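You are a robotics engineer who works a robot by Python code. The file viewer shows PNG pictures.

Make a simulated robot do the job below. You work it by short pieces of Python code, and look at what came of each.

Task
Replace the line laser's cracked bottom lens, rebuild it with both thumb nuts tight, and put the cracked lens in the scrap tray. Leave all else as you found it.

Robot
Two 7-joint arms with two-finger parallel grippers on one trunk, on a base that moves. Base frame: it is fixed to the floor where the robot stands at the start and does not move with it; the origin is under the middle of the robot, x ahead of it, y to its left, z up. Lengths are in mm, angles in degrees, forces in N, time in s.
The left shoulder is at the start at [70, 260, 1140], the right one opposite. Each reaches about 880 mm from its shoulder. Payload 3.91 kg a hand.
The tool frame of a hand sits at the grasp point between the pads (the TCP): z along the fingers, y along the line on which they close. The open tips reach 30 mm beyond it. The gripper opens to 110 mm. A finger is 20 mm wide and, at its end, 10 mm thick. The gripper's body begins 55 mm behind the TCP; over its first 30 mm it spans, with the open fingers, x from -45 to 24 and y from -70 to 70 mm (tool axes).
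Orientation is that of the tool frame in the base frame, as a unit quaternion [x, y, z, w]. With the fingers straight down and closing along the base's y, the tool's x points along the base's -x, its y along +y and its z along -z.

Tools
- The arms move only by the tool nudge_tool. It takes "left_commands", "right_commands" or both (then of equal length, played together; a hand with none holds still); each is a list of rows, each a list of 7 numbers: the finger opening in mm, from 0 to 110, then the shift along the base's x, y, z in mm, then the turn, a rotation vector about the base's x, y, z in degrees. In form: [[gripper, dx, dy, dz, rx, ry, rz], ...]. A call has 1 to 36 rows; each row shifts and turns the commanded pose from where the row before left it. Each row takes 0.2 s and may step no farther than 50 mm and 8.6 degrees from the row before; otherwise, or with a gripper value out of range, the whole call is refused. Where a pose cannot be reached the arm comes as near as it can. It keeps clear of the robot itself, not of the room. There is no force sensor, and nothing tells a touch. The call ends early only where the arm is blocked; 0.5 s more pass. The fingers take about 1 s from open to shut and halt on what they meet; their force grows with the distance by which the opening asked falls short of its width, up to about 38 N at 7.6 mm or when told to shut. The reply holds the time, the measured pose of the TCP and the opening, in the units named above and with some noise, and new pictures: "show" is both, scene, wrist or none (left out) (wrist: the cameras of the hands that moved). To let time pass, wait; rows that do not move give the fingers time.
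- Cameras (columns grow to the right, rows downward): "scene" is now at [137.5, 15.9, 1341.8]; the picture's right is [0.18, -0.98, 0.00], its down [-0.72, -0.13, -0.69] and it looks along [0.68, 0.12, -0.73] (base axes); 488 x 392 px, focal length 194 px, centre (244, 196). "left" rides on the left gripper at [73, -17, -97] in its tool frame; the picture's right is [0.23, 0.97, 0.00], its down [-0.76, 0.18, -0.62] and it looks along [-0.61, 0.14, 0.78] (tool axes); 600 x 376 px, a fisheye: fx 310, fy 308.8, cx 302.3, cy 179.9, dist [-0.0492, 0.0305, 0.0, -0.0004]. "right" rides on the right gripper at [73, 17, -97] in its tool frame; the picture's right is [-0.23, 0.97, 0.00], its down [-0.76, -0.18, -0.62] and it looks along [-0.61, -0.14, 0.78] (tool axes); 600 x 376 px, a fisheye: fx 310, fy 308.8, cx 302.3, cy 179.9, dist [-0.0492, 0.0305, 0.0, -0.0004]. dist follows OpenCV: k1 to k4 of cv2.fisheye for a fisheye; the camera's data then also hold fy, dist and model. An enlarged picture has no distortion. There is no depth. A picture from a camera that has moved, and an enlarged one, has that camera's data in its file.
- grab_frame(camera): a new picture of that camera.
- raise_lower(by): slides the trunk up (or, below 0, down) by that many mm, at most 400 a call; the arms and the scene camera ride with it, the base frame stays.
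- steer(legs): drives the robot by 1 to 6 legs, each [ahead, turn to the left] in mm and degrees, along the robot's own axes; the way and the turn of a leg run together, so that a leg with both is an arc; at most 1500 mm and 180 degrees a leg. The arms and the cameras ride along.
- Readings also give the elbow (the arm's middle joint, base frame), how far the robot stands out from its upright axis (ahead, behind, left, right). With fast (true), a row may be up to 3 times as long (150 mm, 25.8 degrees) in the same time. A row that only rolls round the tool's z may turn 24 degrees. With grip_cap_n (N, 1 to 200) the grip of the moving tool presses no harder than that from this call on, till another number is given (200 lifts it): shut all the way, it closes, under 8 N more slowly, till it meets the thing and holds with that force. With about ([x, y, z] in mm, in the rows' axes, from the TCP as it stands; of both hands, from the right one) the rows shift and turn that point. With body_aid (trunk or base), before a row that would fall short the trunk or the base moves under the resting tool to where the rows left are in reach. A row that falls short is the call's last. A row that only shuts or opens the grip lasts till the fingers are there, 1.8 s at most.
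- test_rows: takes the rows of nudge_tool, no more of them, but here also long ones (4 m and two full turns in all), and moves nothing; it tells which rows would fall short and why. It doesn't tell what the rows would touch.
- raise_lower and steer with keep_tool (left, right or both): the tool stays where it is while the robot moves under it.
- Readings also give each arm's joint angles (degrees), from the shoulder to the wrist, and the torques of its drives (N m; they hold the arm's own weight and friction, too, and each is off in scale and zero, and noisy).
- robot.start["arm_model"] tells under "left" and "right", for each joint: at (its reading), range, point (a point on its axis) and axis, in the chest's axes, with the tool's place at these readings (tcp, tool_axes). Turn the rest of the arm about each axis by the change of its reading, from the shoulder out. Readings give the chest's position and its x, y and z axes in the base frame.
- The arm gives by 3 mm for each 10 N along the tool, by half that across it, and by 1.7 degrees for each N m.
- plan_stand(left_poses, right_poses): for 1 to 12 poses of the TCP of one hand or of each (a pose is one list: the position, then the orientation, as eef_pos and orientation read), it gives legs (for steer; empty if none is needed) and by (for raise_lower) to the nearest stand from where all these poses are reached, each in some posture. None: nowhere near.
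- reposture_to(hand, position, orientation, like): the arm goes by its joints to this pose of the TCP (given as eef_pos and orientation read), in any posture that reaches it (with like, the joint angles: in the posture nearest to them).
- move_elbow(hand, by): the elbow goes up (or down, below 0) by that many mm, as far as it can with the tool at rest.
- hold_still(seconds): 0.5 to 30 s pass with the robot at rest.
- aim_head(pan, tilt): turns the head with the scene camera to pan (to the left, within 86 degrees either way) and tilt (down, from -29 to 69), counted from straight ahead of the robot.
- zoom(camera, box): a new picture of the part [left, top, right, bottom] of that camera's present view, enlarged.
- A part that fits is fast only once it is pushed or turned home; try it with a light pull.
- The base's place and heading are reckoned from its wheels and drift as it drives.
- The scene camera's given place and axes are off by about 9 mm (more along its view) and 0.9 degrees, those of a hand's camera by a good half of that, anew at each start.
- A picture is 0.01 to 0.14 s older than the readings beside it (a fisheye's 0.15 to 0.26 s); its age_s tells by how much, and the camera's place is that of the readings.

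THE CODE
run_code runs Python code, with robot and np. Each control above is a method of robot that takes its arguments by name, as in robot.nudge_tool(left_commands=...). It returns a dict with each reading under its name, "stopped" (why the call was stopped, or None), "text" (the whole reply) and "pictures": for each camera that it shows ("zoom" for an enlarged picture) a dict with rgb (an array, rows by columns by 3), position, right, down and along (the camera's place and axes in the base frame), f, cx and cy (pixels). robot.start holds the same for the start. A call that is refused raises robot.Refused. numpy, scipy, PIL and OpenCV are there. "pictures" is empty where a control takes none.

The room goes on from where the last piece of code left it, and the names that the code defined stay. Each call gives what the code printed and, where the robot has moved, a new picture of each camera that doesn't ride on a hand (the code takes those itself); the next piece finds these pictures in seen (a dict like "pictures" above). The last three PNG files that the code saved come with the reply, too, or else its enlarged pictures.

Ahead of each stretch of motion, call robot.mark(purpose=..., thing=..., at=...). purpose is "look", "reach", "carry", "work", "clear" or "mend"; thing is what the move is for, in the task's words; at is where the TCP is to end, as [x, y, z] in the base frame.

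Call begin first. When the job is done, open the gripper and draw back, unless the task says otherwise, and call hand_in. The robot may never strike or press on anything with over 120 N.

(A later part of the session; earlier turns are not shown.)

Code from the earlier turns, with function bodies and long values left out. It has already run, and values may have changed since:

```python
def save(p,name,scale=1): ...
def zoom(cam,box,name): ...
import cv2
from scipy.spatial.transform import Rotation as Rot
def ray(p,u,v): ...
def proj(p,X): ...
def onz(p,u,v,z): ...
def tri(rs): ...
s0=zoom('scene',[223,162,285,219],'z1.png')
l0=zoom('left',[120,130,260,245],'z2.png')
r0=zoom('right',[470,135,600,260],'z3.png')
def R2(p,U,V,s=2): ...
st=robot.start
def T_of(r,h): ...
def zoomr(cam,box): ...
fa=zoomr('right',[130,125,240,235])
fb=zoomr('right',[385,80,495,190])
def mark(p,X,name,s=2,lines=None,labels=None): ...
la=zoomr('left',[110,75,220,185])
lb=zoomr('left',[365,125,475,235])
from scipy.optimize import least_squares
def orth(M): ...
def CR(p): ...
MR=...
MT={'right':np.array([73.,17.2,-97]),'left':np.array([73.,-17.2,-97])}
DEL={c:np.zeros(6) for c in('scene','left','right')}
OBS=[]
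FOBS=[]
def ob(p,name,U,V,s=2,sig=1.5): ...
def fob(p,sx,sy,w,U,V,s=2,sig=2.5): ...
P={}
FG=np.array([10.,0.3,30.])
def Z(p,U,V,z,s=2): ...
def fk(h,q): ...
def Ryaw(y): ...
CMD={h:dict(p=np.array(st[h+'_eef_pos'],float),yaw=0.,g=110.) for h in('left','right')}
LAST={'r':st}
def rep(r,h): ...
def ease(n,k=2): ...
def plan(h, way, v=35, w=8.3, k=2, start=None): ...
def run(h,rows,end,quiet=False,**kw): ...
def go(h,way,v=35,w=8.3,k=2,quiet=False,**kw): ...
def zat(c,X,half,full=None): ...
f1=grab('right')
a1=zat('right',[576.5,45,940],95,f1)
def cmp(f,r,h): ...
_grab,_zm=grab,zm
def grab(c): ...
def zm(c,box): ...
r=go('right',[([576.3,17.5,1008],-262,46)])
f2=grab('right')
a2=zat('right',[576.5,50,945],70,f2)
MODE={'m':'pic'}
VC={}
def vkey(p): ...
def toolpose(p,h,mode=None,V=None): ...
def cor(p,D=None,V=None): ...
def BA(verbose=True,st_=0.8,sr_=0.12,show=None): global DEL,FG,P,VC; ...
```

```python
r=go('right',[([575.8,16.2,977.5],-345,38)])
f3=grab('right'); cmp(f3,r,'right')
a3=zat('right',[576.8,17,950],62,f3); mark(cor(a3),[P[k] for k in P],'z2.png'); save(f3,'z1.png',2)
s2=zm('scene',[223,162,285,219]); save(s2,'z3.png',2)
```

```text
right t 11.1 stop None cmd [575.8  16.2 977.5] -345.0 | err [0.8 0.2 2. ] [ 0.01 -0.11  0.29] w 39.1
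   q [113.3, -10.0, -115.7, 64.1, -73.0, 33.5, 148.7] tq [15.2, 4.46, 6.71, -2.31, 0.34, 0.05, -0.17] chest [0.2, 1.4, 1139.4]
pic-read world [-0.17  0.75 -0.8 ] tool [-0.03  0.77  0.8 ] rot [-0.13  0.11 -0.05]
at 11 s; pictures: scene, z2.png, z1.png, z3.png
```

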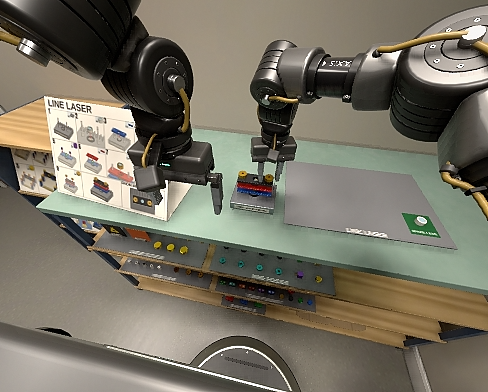

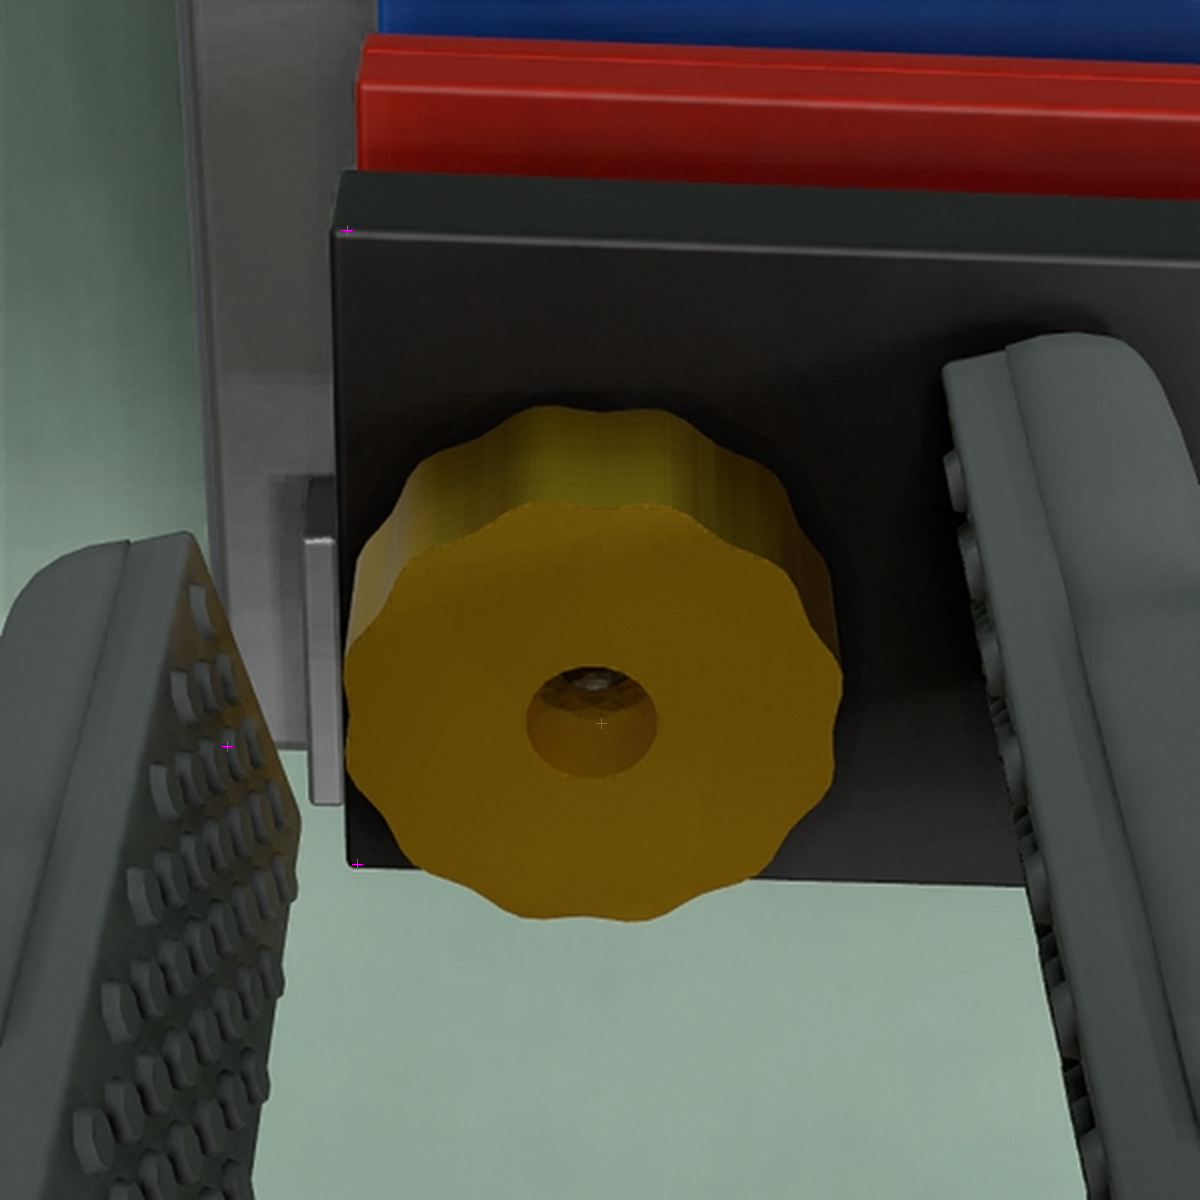

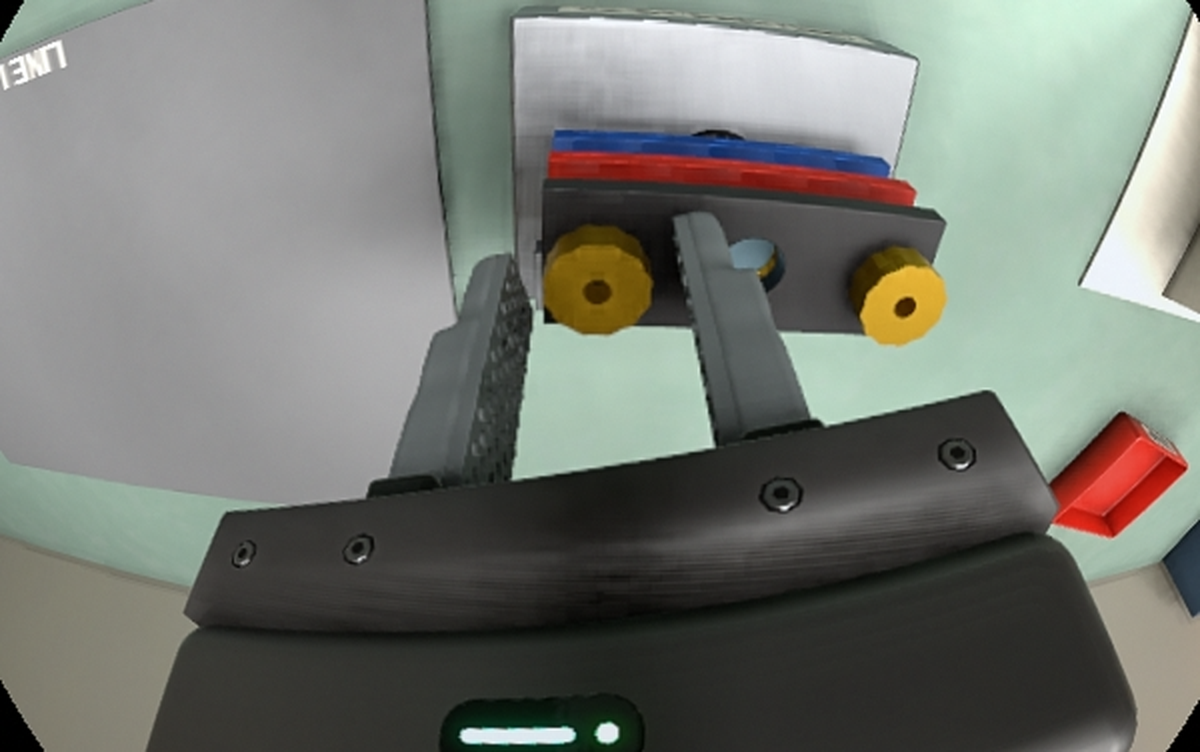

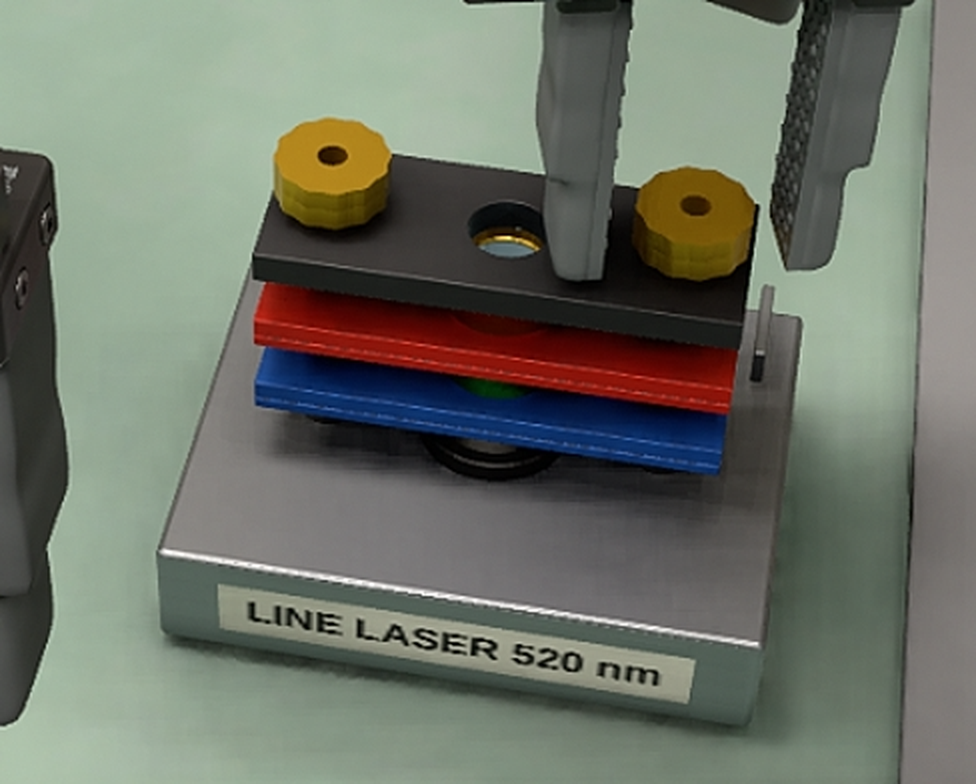

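```python
for n,(U,V) in dict(nutR=(592,722),blackTFR=(332,234),blackTRR=(348,868)).items(): ob(a3,n,U,V)
for n,(U,V) in dict(nutL=(904,306),blackTFL=(946,222),baseTFR=(511,16),baseTFL=(919,59)).items(): ob(f3,n,U,V,sig=1.2)
fob(a3,1,-1,39.1,189,530);fob(a3,-1,-1,39.1,301,818);fob(a3,1,1,39.1,941,365)
BA()
t,R=toolpose(a3,'right'); print('nut in tool',R.T@(P['nutR']-t))
tr=zm('right',[520,195,600,275]); save(tr,'z1.png',1.6)
b3=zm('right',[240,0,480,180]); mark(cor(b3),[P[k] for k in P],'z2.png')
```

```text
cost 38.9 {'scene': array([ 1.56,  1.05, -2.21, -0.42,  0.24, -0.74]), 'left': array([ 4.73,  1.25,  8.81, -0.21, -0.31,  0.23]), 'right': array([-0.04,  0.92, -6.42, -0.63,  0.27,  0.5 ])} [ 9.65  0.62 30.01]
left [ 351.1  160.8 1086.2] fit-pic [-0.14  0.92 -0.16] fit-read [-0.83 -0.11  1.17] rot [-0.02 -0.02  0.03]
right [ 358.8 -145.6 1025.5] fit-pic [ 0.33 -0.05  0.7 ] fit-read [ 0.56  0.23 -0.64] rot [ 0.06  0.   -0.06]
right [ 575.8   14.9 1035.1] fit-pic [ 0.51 -2.05 -0.23] fit-read [-1.3  -0.82 -0.65] rot [-0.06  0.04  0.51]
right [ 577.4   18.4 1009. ] fit-pic [0.1  0.64 0.17] fit-read [ 0.58  0.13 -0.18] rot [-0.06 -0.02 -0.09]
right [576.5  17.4 978.6] fit-pic [ 0.3  -0.49  0.7 ] fit-read [-0.05  1.01 -0.9 ] rot [ 0.07 -0.04 -0.16]
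{'baseBFL': [523.6, 126.2, 852.9], 'baseTFL': [523.9, 125.9, 882.0], 'baseTFR': [522.1, -11.8, 882.2], 'baseTRR': [630.0, -13.2, 882.3], 'blackBFL': [558.5, 110.5, 938.2], 'blackTFL': [558.2, 110.5, 945.4], 'blackTFR': [556.8, 3.3, 946.4], 'blackTRL': [597.8, 109.6, 945.8], 'blackTRR': [596.0, 2.8, 946.3], 'blueBFL': [557.8, 110.5, 898.9], 'blueTFL': [558.5, 110.9, 905.6], 'blueTFR': [557.5, 2.9, 905.7], 'hole': [577.2, 56.6, 945.4], 'nutL': [577.7, 96.5, 959.6], 'nutR': [576.6, 16.8, 960.0], 'redBFL': [558.2, 110.6, 918.4], 'redTFL': [558.6, 110.9, 925.3]}
[]
nut in tool [ 0.09 -0.63 18.55]
at 11 s; pictures: z1.png, z2.png
```

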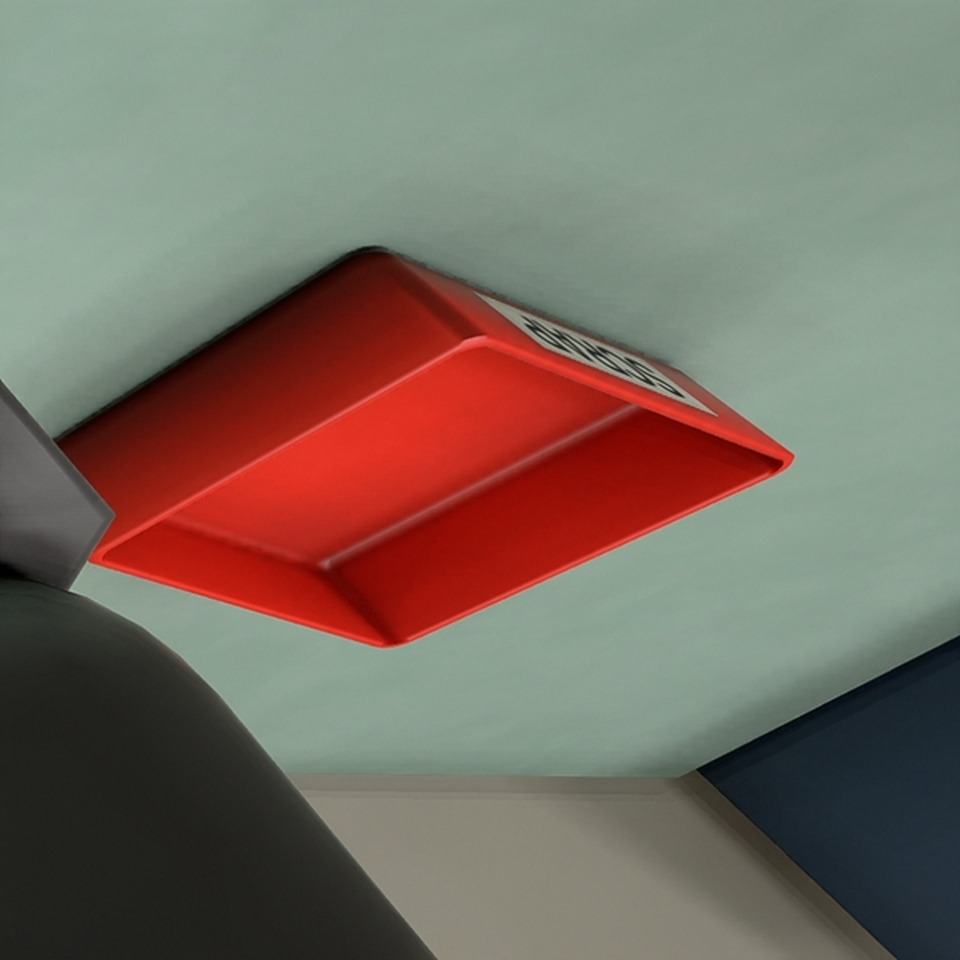

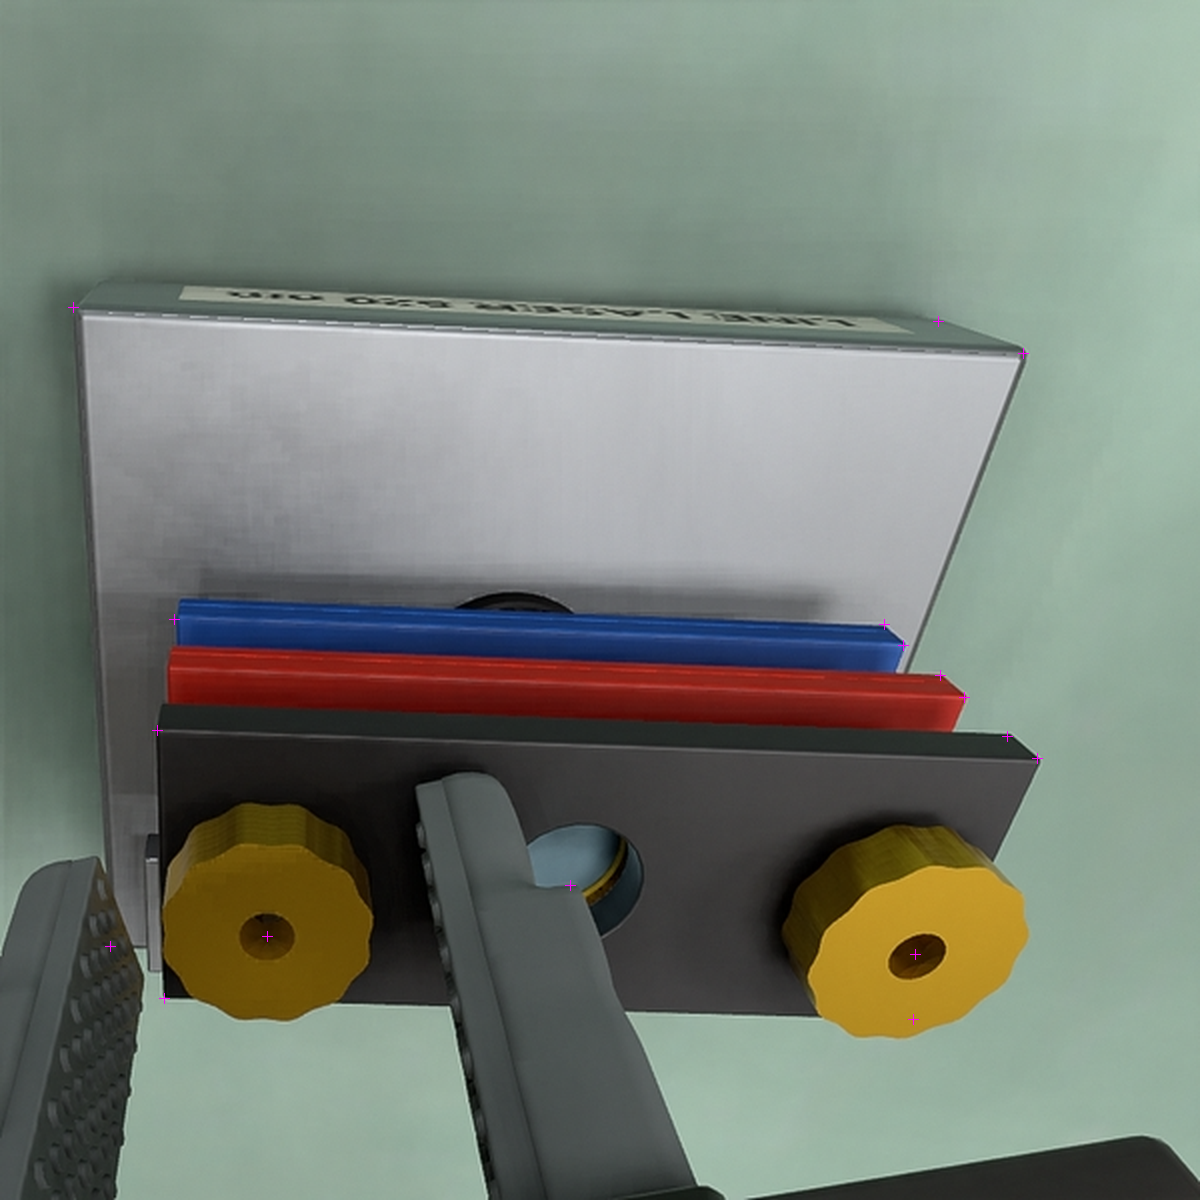

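```python
for n,(U,V) in dict(trayTFR=(473,336),trayTFL=(795,458),trayTRL=(388,648),trayTRR=(88,560),trayBFR=(372,247)).items(): print(n,Z(tr,U,V,852 if n=='trayBFR' else 884,1.6))
def grip(h,g,n=1,**kw):
    e=dict(CMD[h]); e['g']=float(g); return run(h,[[float(g),0,0,0,0,0,0]]*n,e,**kw)
def roll(h,deg,dz=0.,w=22,k=1,**kw):
    rows,end=plan(h,[(CMD[h]['p']+[0,0,dz],CMD[h]['yaw']+deg,None)],w=w,k=k); return run(h,rows,end,**kw)
robot.mark(purpose='work',thing='right thumb nut',at=[575.8,16.2,977.5])
r=grip('right',0,grip_cap_n=25)
r=roll('right',15,w=5)
f4=grab('right'); b4=zm('right',[240,0,480,180]); mark(cor(b4),[P[k] for k in P],'z2.png')
s3=zm('scene',[223,162,285,219]); save(s3,'z3.png',2)
```

```text
trayTFR [719.85 391.46 884.  ]
trayTFL [762.81 508.33 884.  ]
trayTRL [853.01 475.95 884.  ]
trayTRR [809.54 360.33 884.  ]
trayBFR [724.1  401.09 852.  ]
right t 12.3 stop None cmd [575.8  16.2 977.5] -345.0 | err [ 0.2 -0.2  0.9] [ 0.   -0.    0.29] w 24.7
   q [113.3, -9.9, -115.6, 64.3, -73.1, 33.3, 148.8] tq [15.28, 5.0, 8.29, -2.27, 0.6, -0.1, -0.18] chest [0.3, 1.1, 1139.4]
right t 13.5 stop None cmd [575.8  16.2 977.5] -330.0 | err [ 0.3 -0.3  0.9] [-0.06  0.22 -0.34] w 24.7
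   q [114.3, -10.3, -118.0, 65.0, -70.5, 35.2, 135.6] tq [17.04, 6.44, 7.13, -3.79, 0.9, -0.68, -0.23] chest [-0.1, 1.2, 1139.3]
at 13 s; pictures: scene, z2.png, z3.png
```

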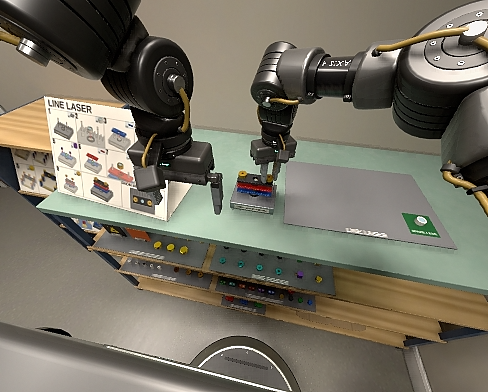

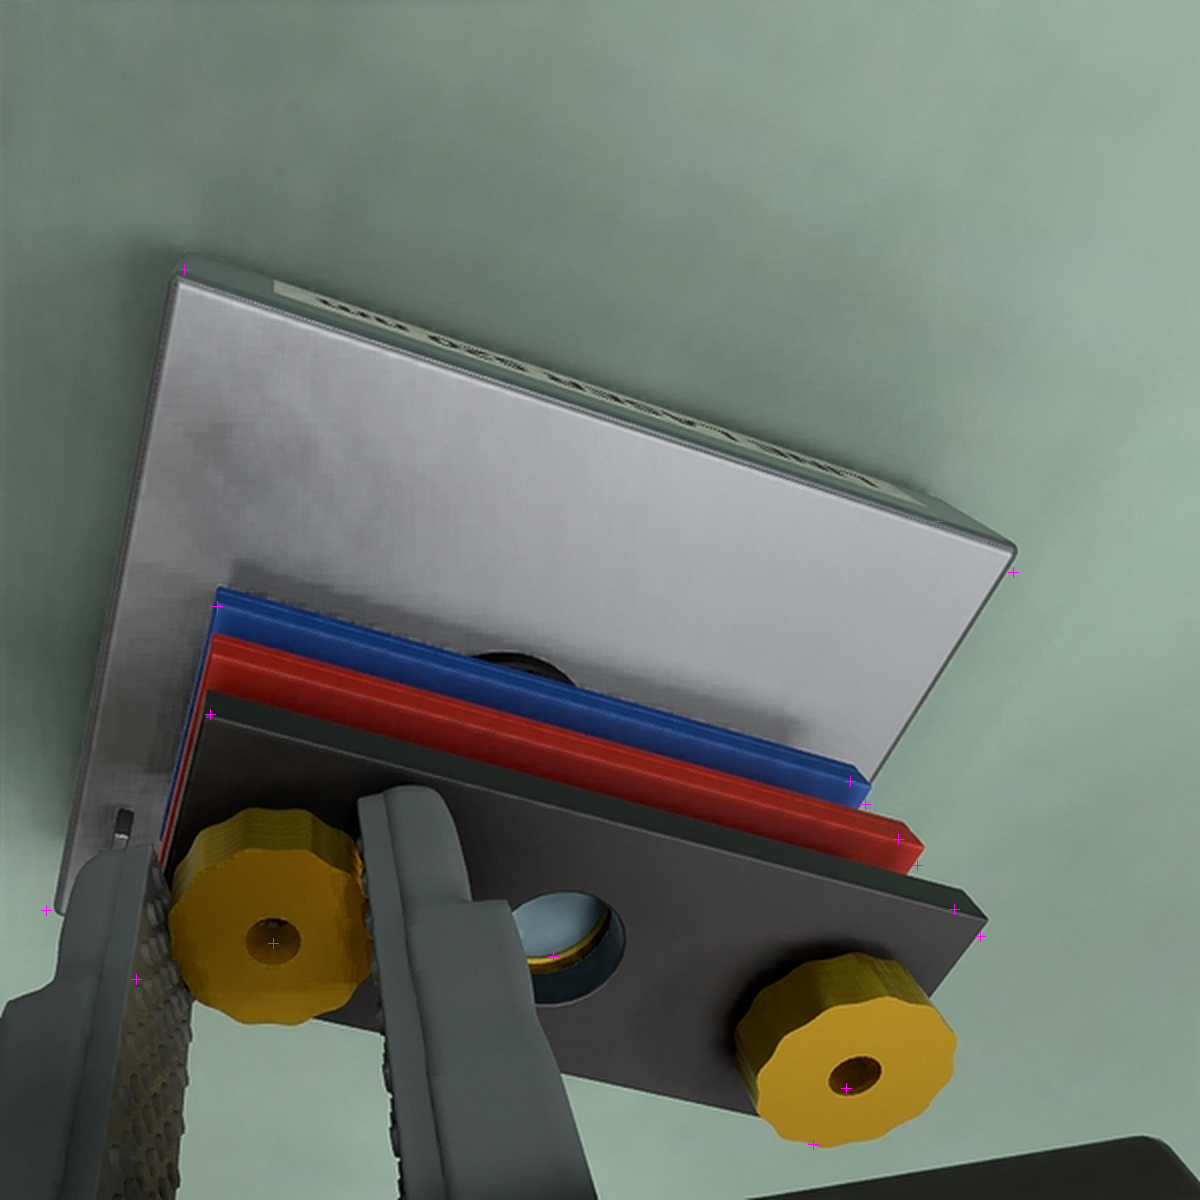

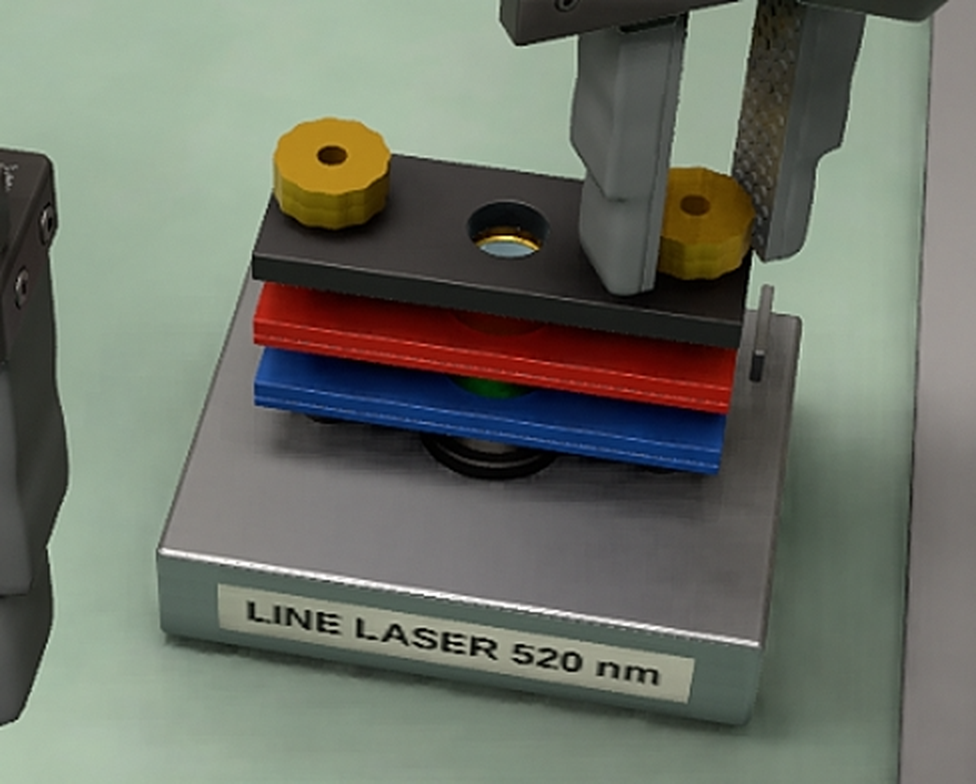

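```python
r=roll('right',295,dz=1.2)
f5=grab('right'); cmp(f5,r,'right'); b5=zat('right',[576.8,30,950],85,f5); mark(cor(b5),[P[k] for k in P],'z2.png')
s4=zm('scene',[223,162,285,219]); save(s4,'z3.png',2)
```

```text
right t 16.8 stop None cmd [575.8  16.2 978.7] -35.0 | err [0.8 0.9 1. ] [ 0.11 -0.03  0.09] w 24.7
   q [120.5, -12.0, -130.4, 71.0, -52.9, 42.6, -148.6] tq [15.73, 7.56, 6.84, -3.93, 0.63, -0.39, -0.22] chest [0.4, 1.1, 1139.5]
pic-read world [ 0.22 -0.52 -0.48] tool [-0.48 -0.3   0.48] rot [-0.08  0.08  0.12]
at 17 s; pictures: scene, z2.png, z3.png
```

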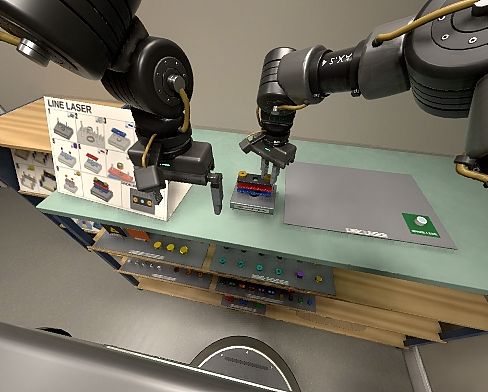

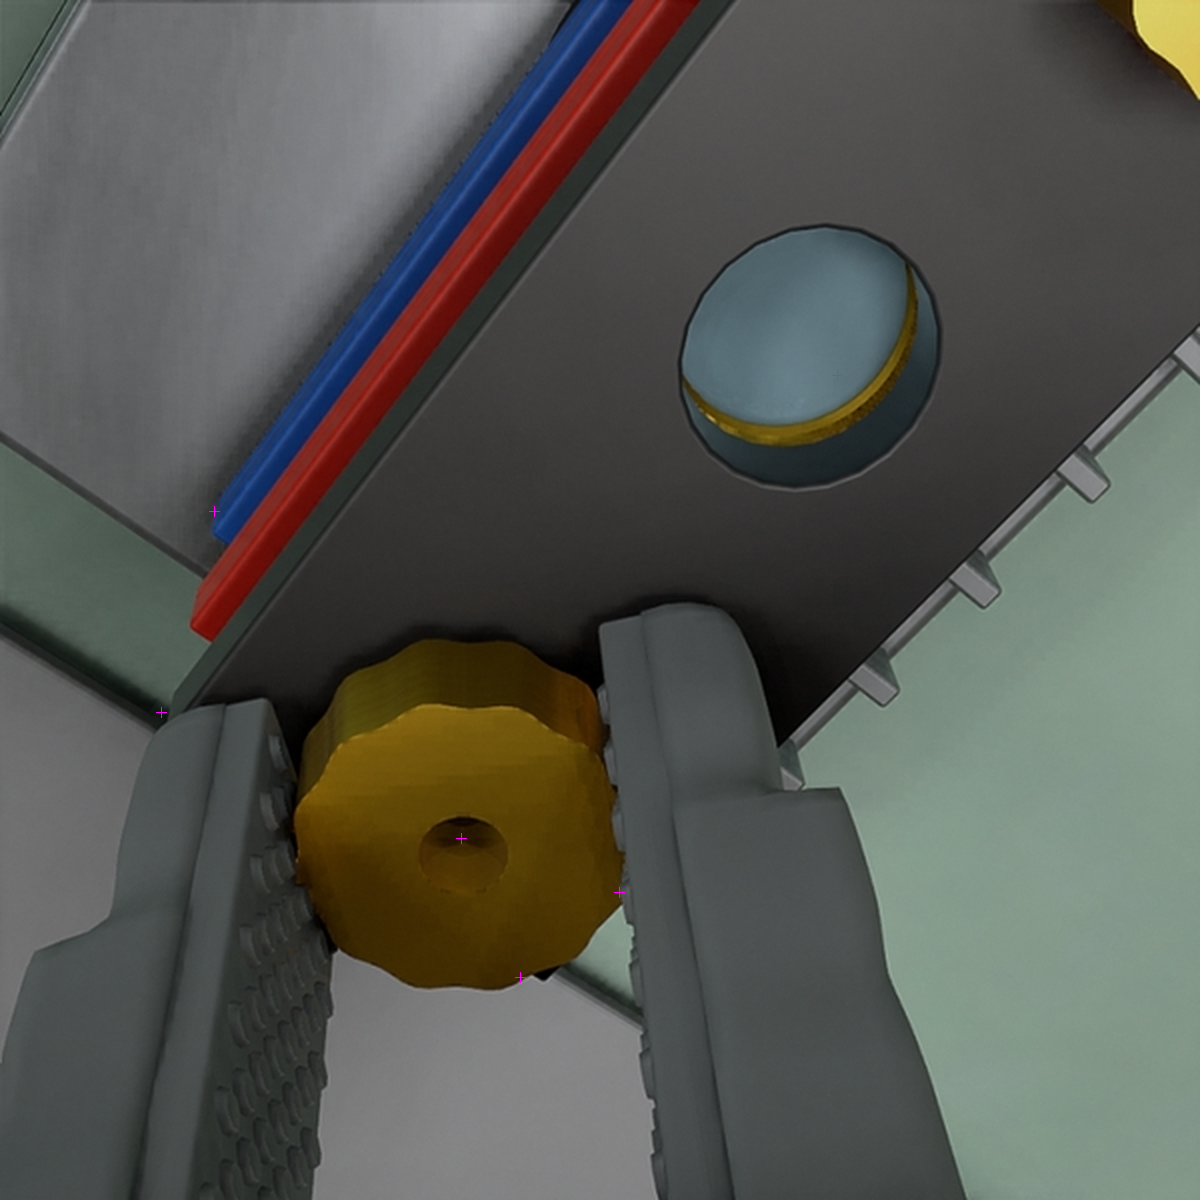

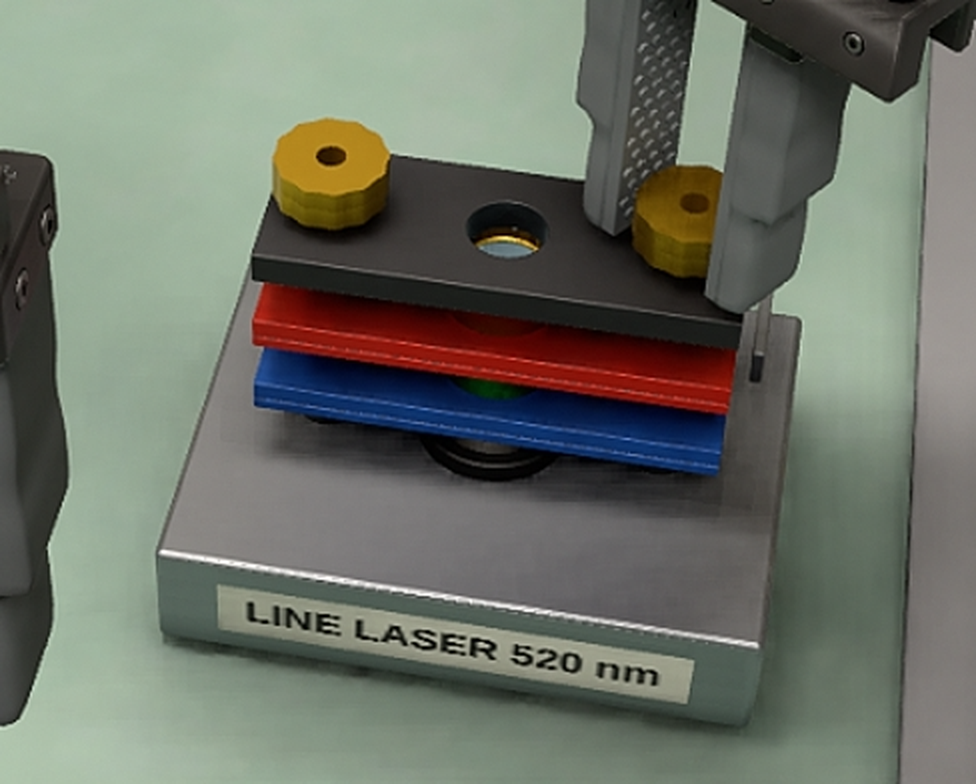

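```python
def wait(s=0.5,h='right'):
    r=robot.hold_still(seconds=s); LAST['r']=r; rep(r,h); return r
print(b5['age_s'])
r=wait()
f5=grab('right'); cmp(f5,r,'right'); b5=zat('right',[576.8,30,950],85,f5); mark(cor(b5),[P[k] for k in P],'z2.png')
```

```text
0.227
right t 17.3 stop None cmd [575.8  16.2 978.7] -35.0 | err [0.9 0.9 1. ] [ 0.11 -0.03  0.09] w 24.7
   q [120.5, -12.0, -130.3, 71.0, -52.9, 42.6, -148.5] tq [16.11, 7.49, 6.52, -4.86, 0.51, -0.4, -0.05] chest [0.4, 1.1, 1139.5]
pic-read world [ 0.19 -0.55 -0.48] tool [-0.47 -0.34  0.48] rot [-0.08  0.08  0.04]
at 17 s; pictures: scene, z2.png
```

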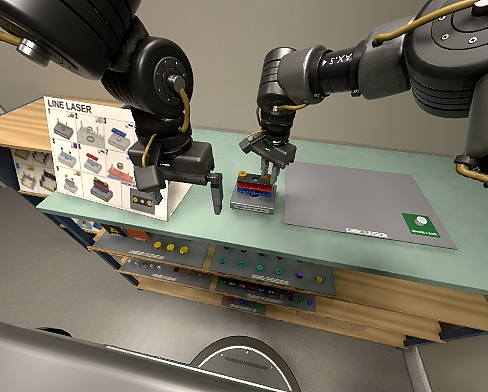

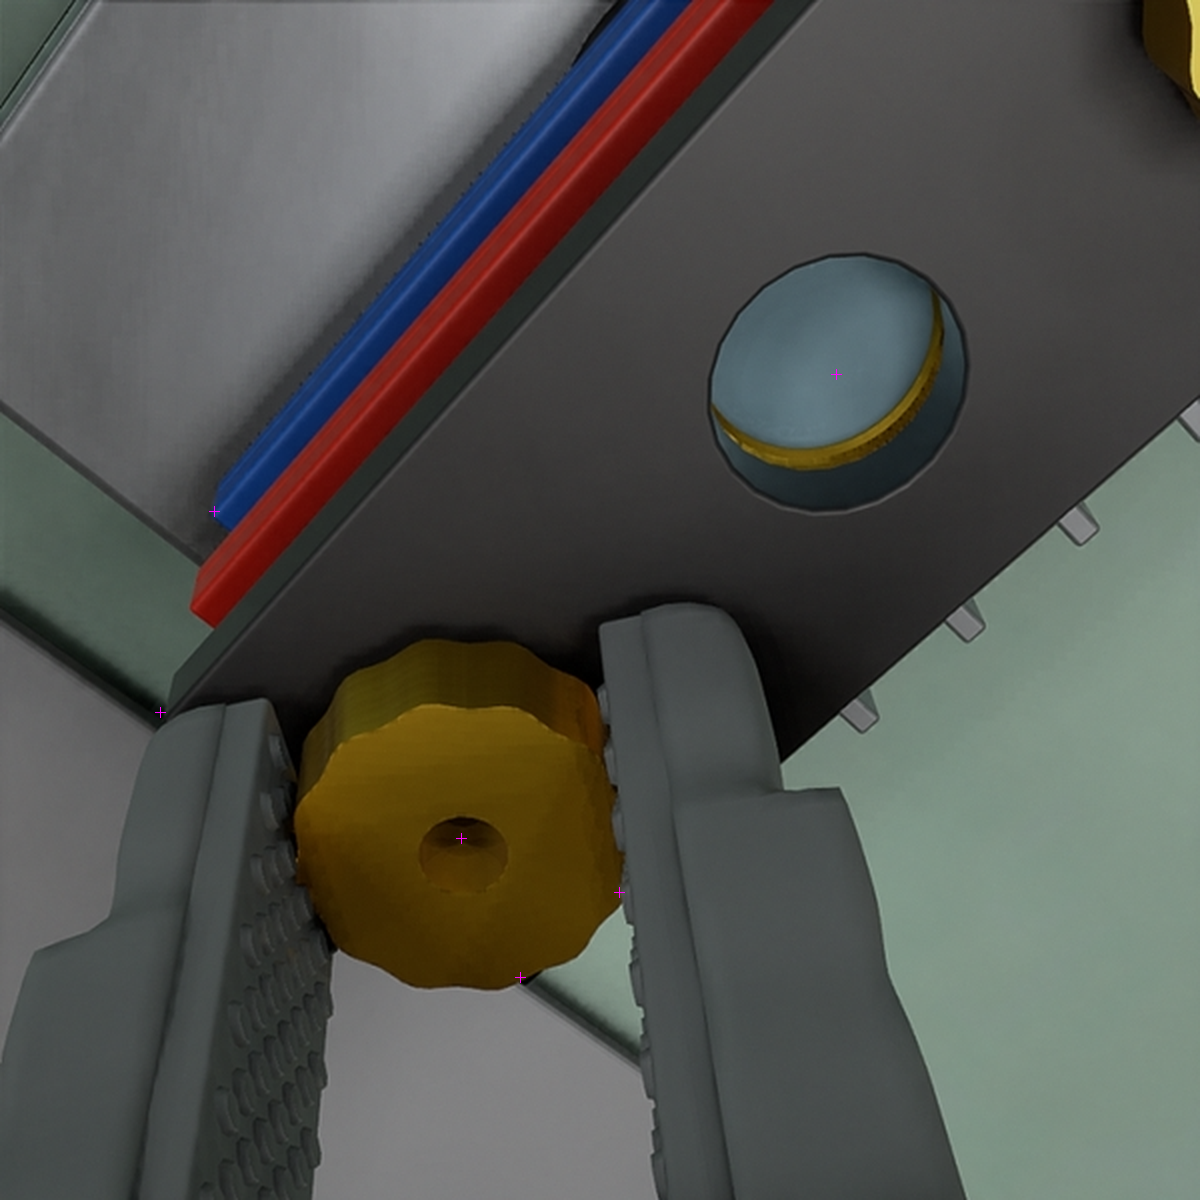

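```python
SBOX=[223,162,285,219]
def gray(p): return cv2.cvtColor(p['rgb'],cv2.COLOR_RGB2GRAY).astype(np.float32)
def track(pa,pb,u,v,h=10,s=25,up=4):
    A=gray(pa);B=gray(pb);u=int(u);v=int(v)
    T=cv2.resize(A[v-h:v+h+1,u-h:u+h+1],None,fx=up,fy=up,interpolation=cv2.INTER_CUBIC)
    u0,v0=max(u-h-s,0),max(v-h-s,0)
    W=cv2.resize(B[v0:v+h+s+1,u0:u+h+s+1],None,fx=up,fy=up,interpolation=cv2.INTER_CUBIC)
    M=cv2.matchTemplate(W,T,cv2.TM_CCOEFF_NORMED); _,mx,_,l=cv2.minMaxLoc(M)
    return np.array([l[0]/up+u0+h-u,l[1]/up+v0+h-v]),round(mx,2)
def stroke(h,y0,y1,z0,z1,op=34,w=23.5,settle=True,**kw):
    # open, wind back to y0 at height z0, close, turn to y1 ending at z1
    c=CMD[h]; xy=c['p'][:2]
    rows=[[op,0,0,0,0,0,0]]; e=dict(c);e['g']=op
    a,e=plan(h,[(np.r_[xy,z0],y0,op)],w=w,k=1,start=e); rows+=a
    rows+=[[0,0,0,0,0,0,0]]; e=dict(e);e['g']=0
    a,e=plan(h,[(np.r_[xy,z1],y1,0)],w=w,k=1,start=e); rows+=a
    if settle: rows+=[[0,0,0,0,0,0,0]]
    return run(h,rows,e,**kw)
def nutview(X,name='z2.png',half=85):
    f=grab('right'); b=zat('right',X,half,f); mark(cor(b),[P[k] for k in P],name)
    s=zm('scene',SBOX); save(s,'z3.png',2); return b,s
r=stroke('right',-335,-25,978.3,980.6)
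b6,s5=nutview([576.8,30,950])
print(track(s0,s5,347,102,6,10),track(s0,s5,165,77,6,10))
```

```text
right t 25.4 stop None cmd [575.8  16.2 980.6] -25.0 | err [ 1.3  0.4 -0.7] [ 0.09 -0.14  0.04] w 24.7
   q [122.6, -12.9, -134.4, 72.4, -46.7, 44.6, -154.7] tq [17.37, 8.33, 6.94, -6.4, 0.92, -0.5, -0.19] chest [0.7, -1.0, 1139.5]
(array([ 0.5, -5.5]), 0.96) (array([-0.25, -1.25]), 0.99)
at 25 s; pictures: scene, z2.png, z3.png
```

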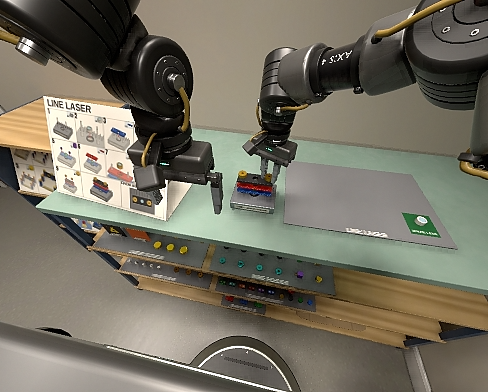

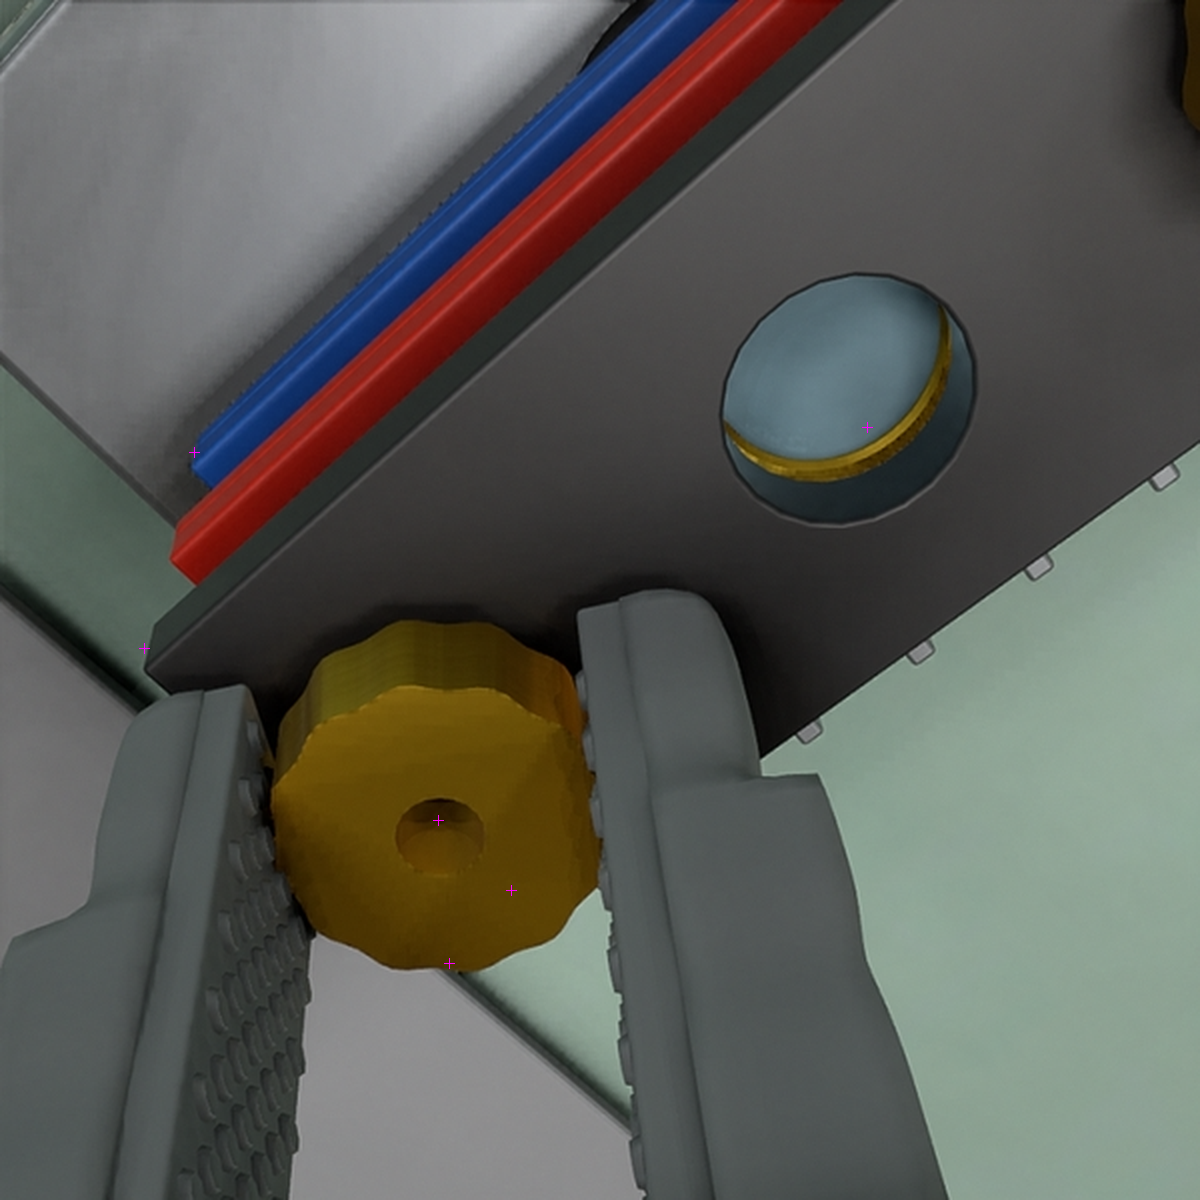

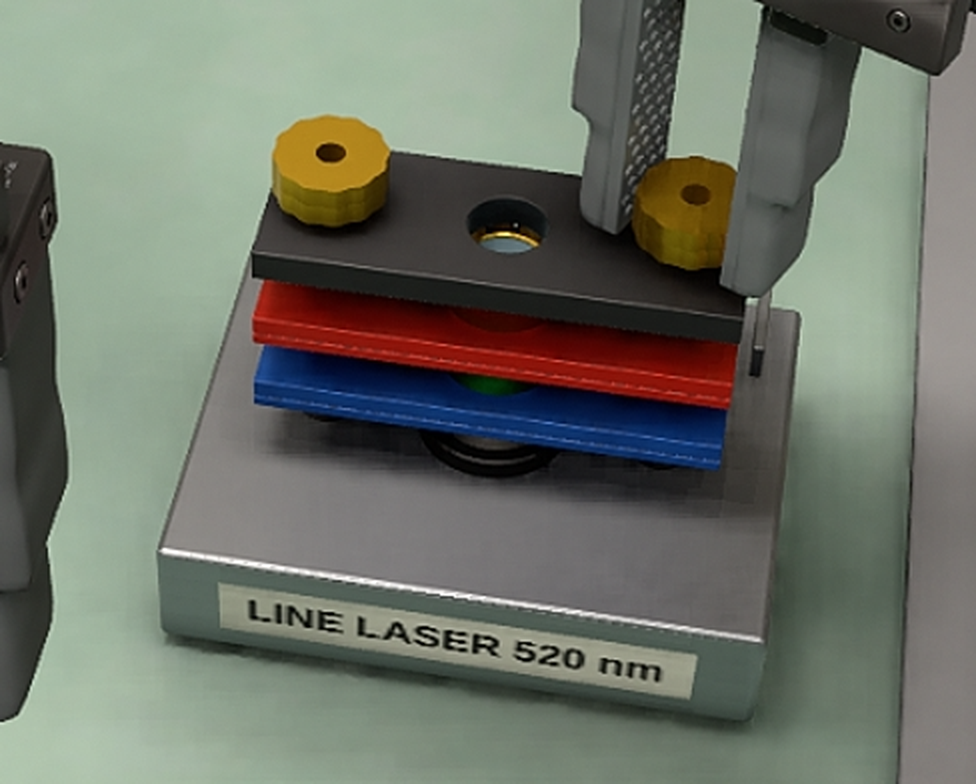

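```python
NBOX=[250,55,420,225]
def nv(name='z2.png'):
    b=zm('right',NBOX); mark(cor(b),[P[k] for k in P],name); s=zm('scene',SBOX); save(s,'z3.png',2); return b,s
n2,_=nv('z1.png')
rows,e=plan('right',[([575.8,16.2,979.0],None,None)]); r=run('right',rows,e)
r=stroke('right',-355,-25,978.9,980.6)
n3,s6=nv()
print(track(s0,s6,347,102,6,10),track(s0,s6,165,77,6,10),track(s0,s6,381,323,8,10),track(s0,s6,81,275,8,10))
```

```text
right t 25.7 stop None cmd [575.8  16.2 979. ] -25.0 | err [1.3 0.4 0.9] [ 0.09 -0.14  0.04] w 24.7
   q [122.6, -12.9, -134.4, 72.5, -46.7, 44.5, -154.7] tq [16.16, 8.22, 7.37, -4.58, 0.98, -0.38, -0.06] chest [0.6, -0.8, 1139.6]
right t 34.2 stop None cmd [575.8  16.2 980.6] -25.0 | err [ 1.4 -0.2  1.4] [0.   0.   0.04] w 24.7
   q [122.0, -12.7, -133.1, 71.8, -49.0, 44.3, -156.2] tq [16.05, 6.91, 7.4, -3.02, 0.94, 0.57, -0.26] chest [0.9, 0.3, 1140.1]
(array([ 1., -5.]), 0.97) (array([0.  , 0.75]), 0.99) (array([ 1.  , -0.75]), 0.93) (array([1.  , 1.25]), 0.99)
at 34 s; pictures: scene, z1.png, z2.png, z3.png
```

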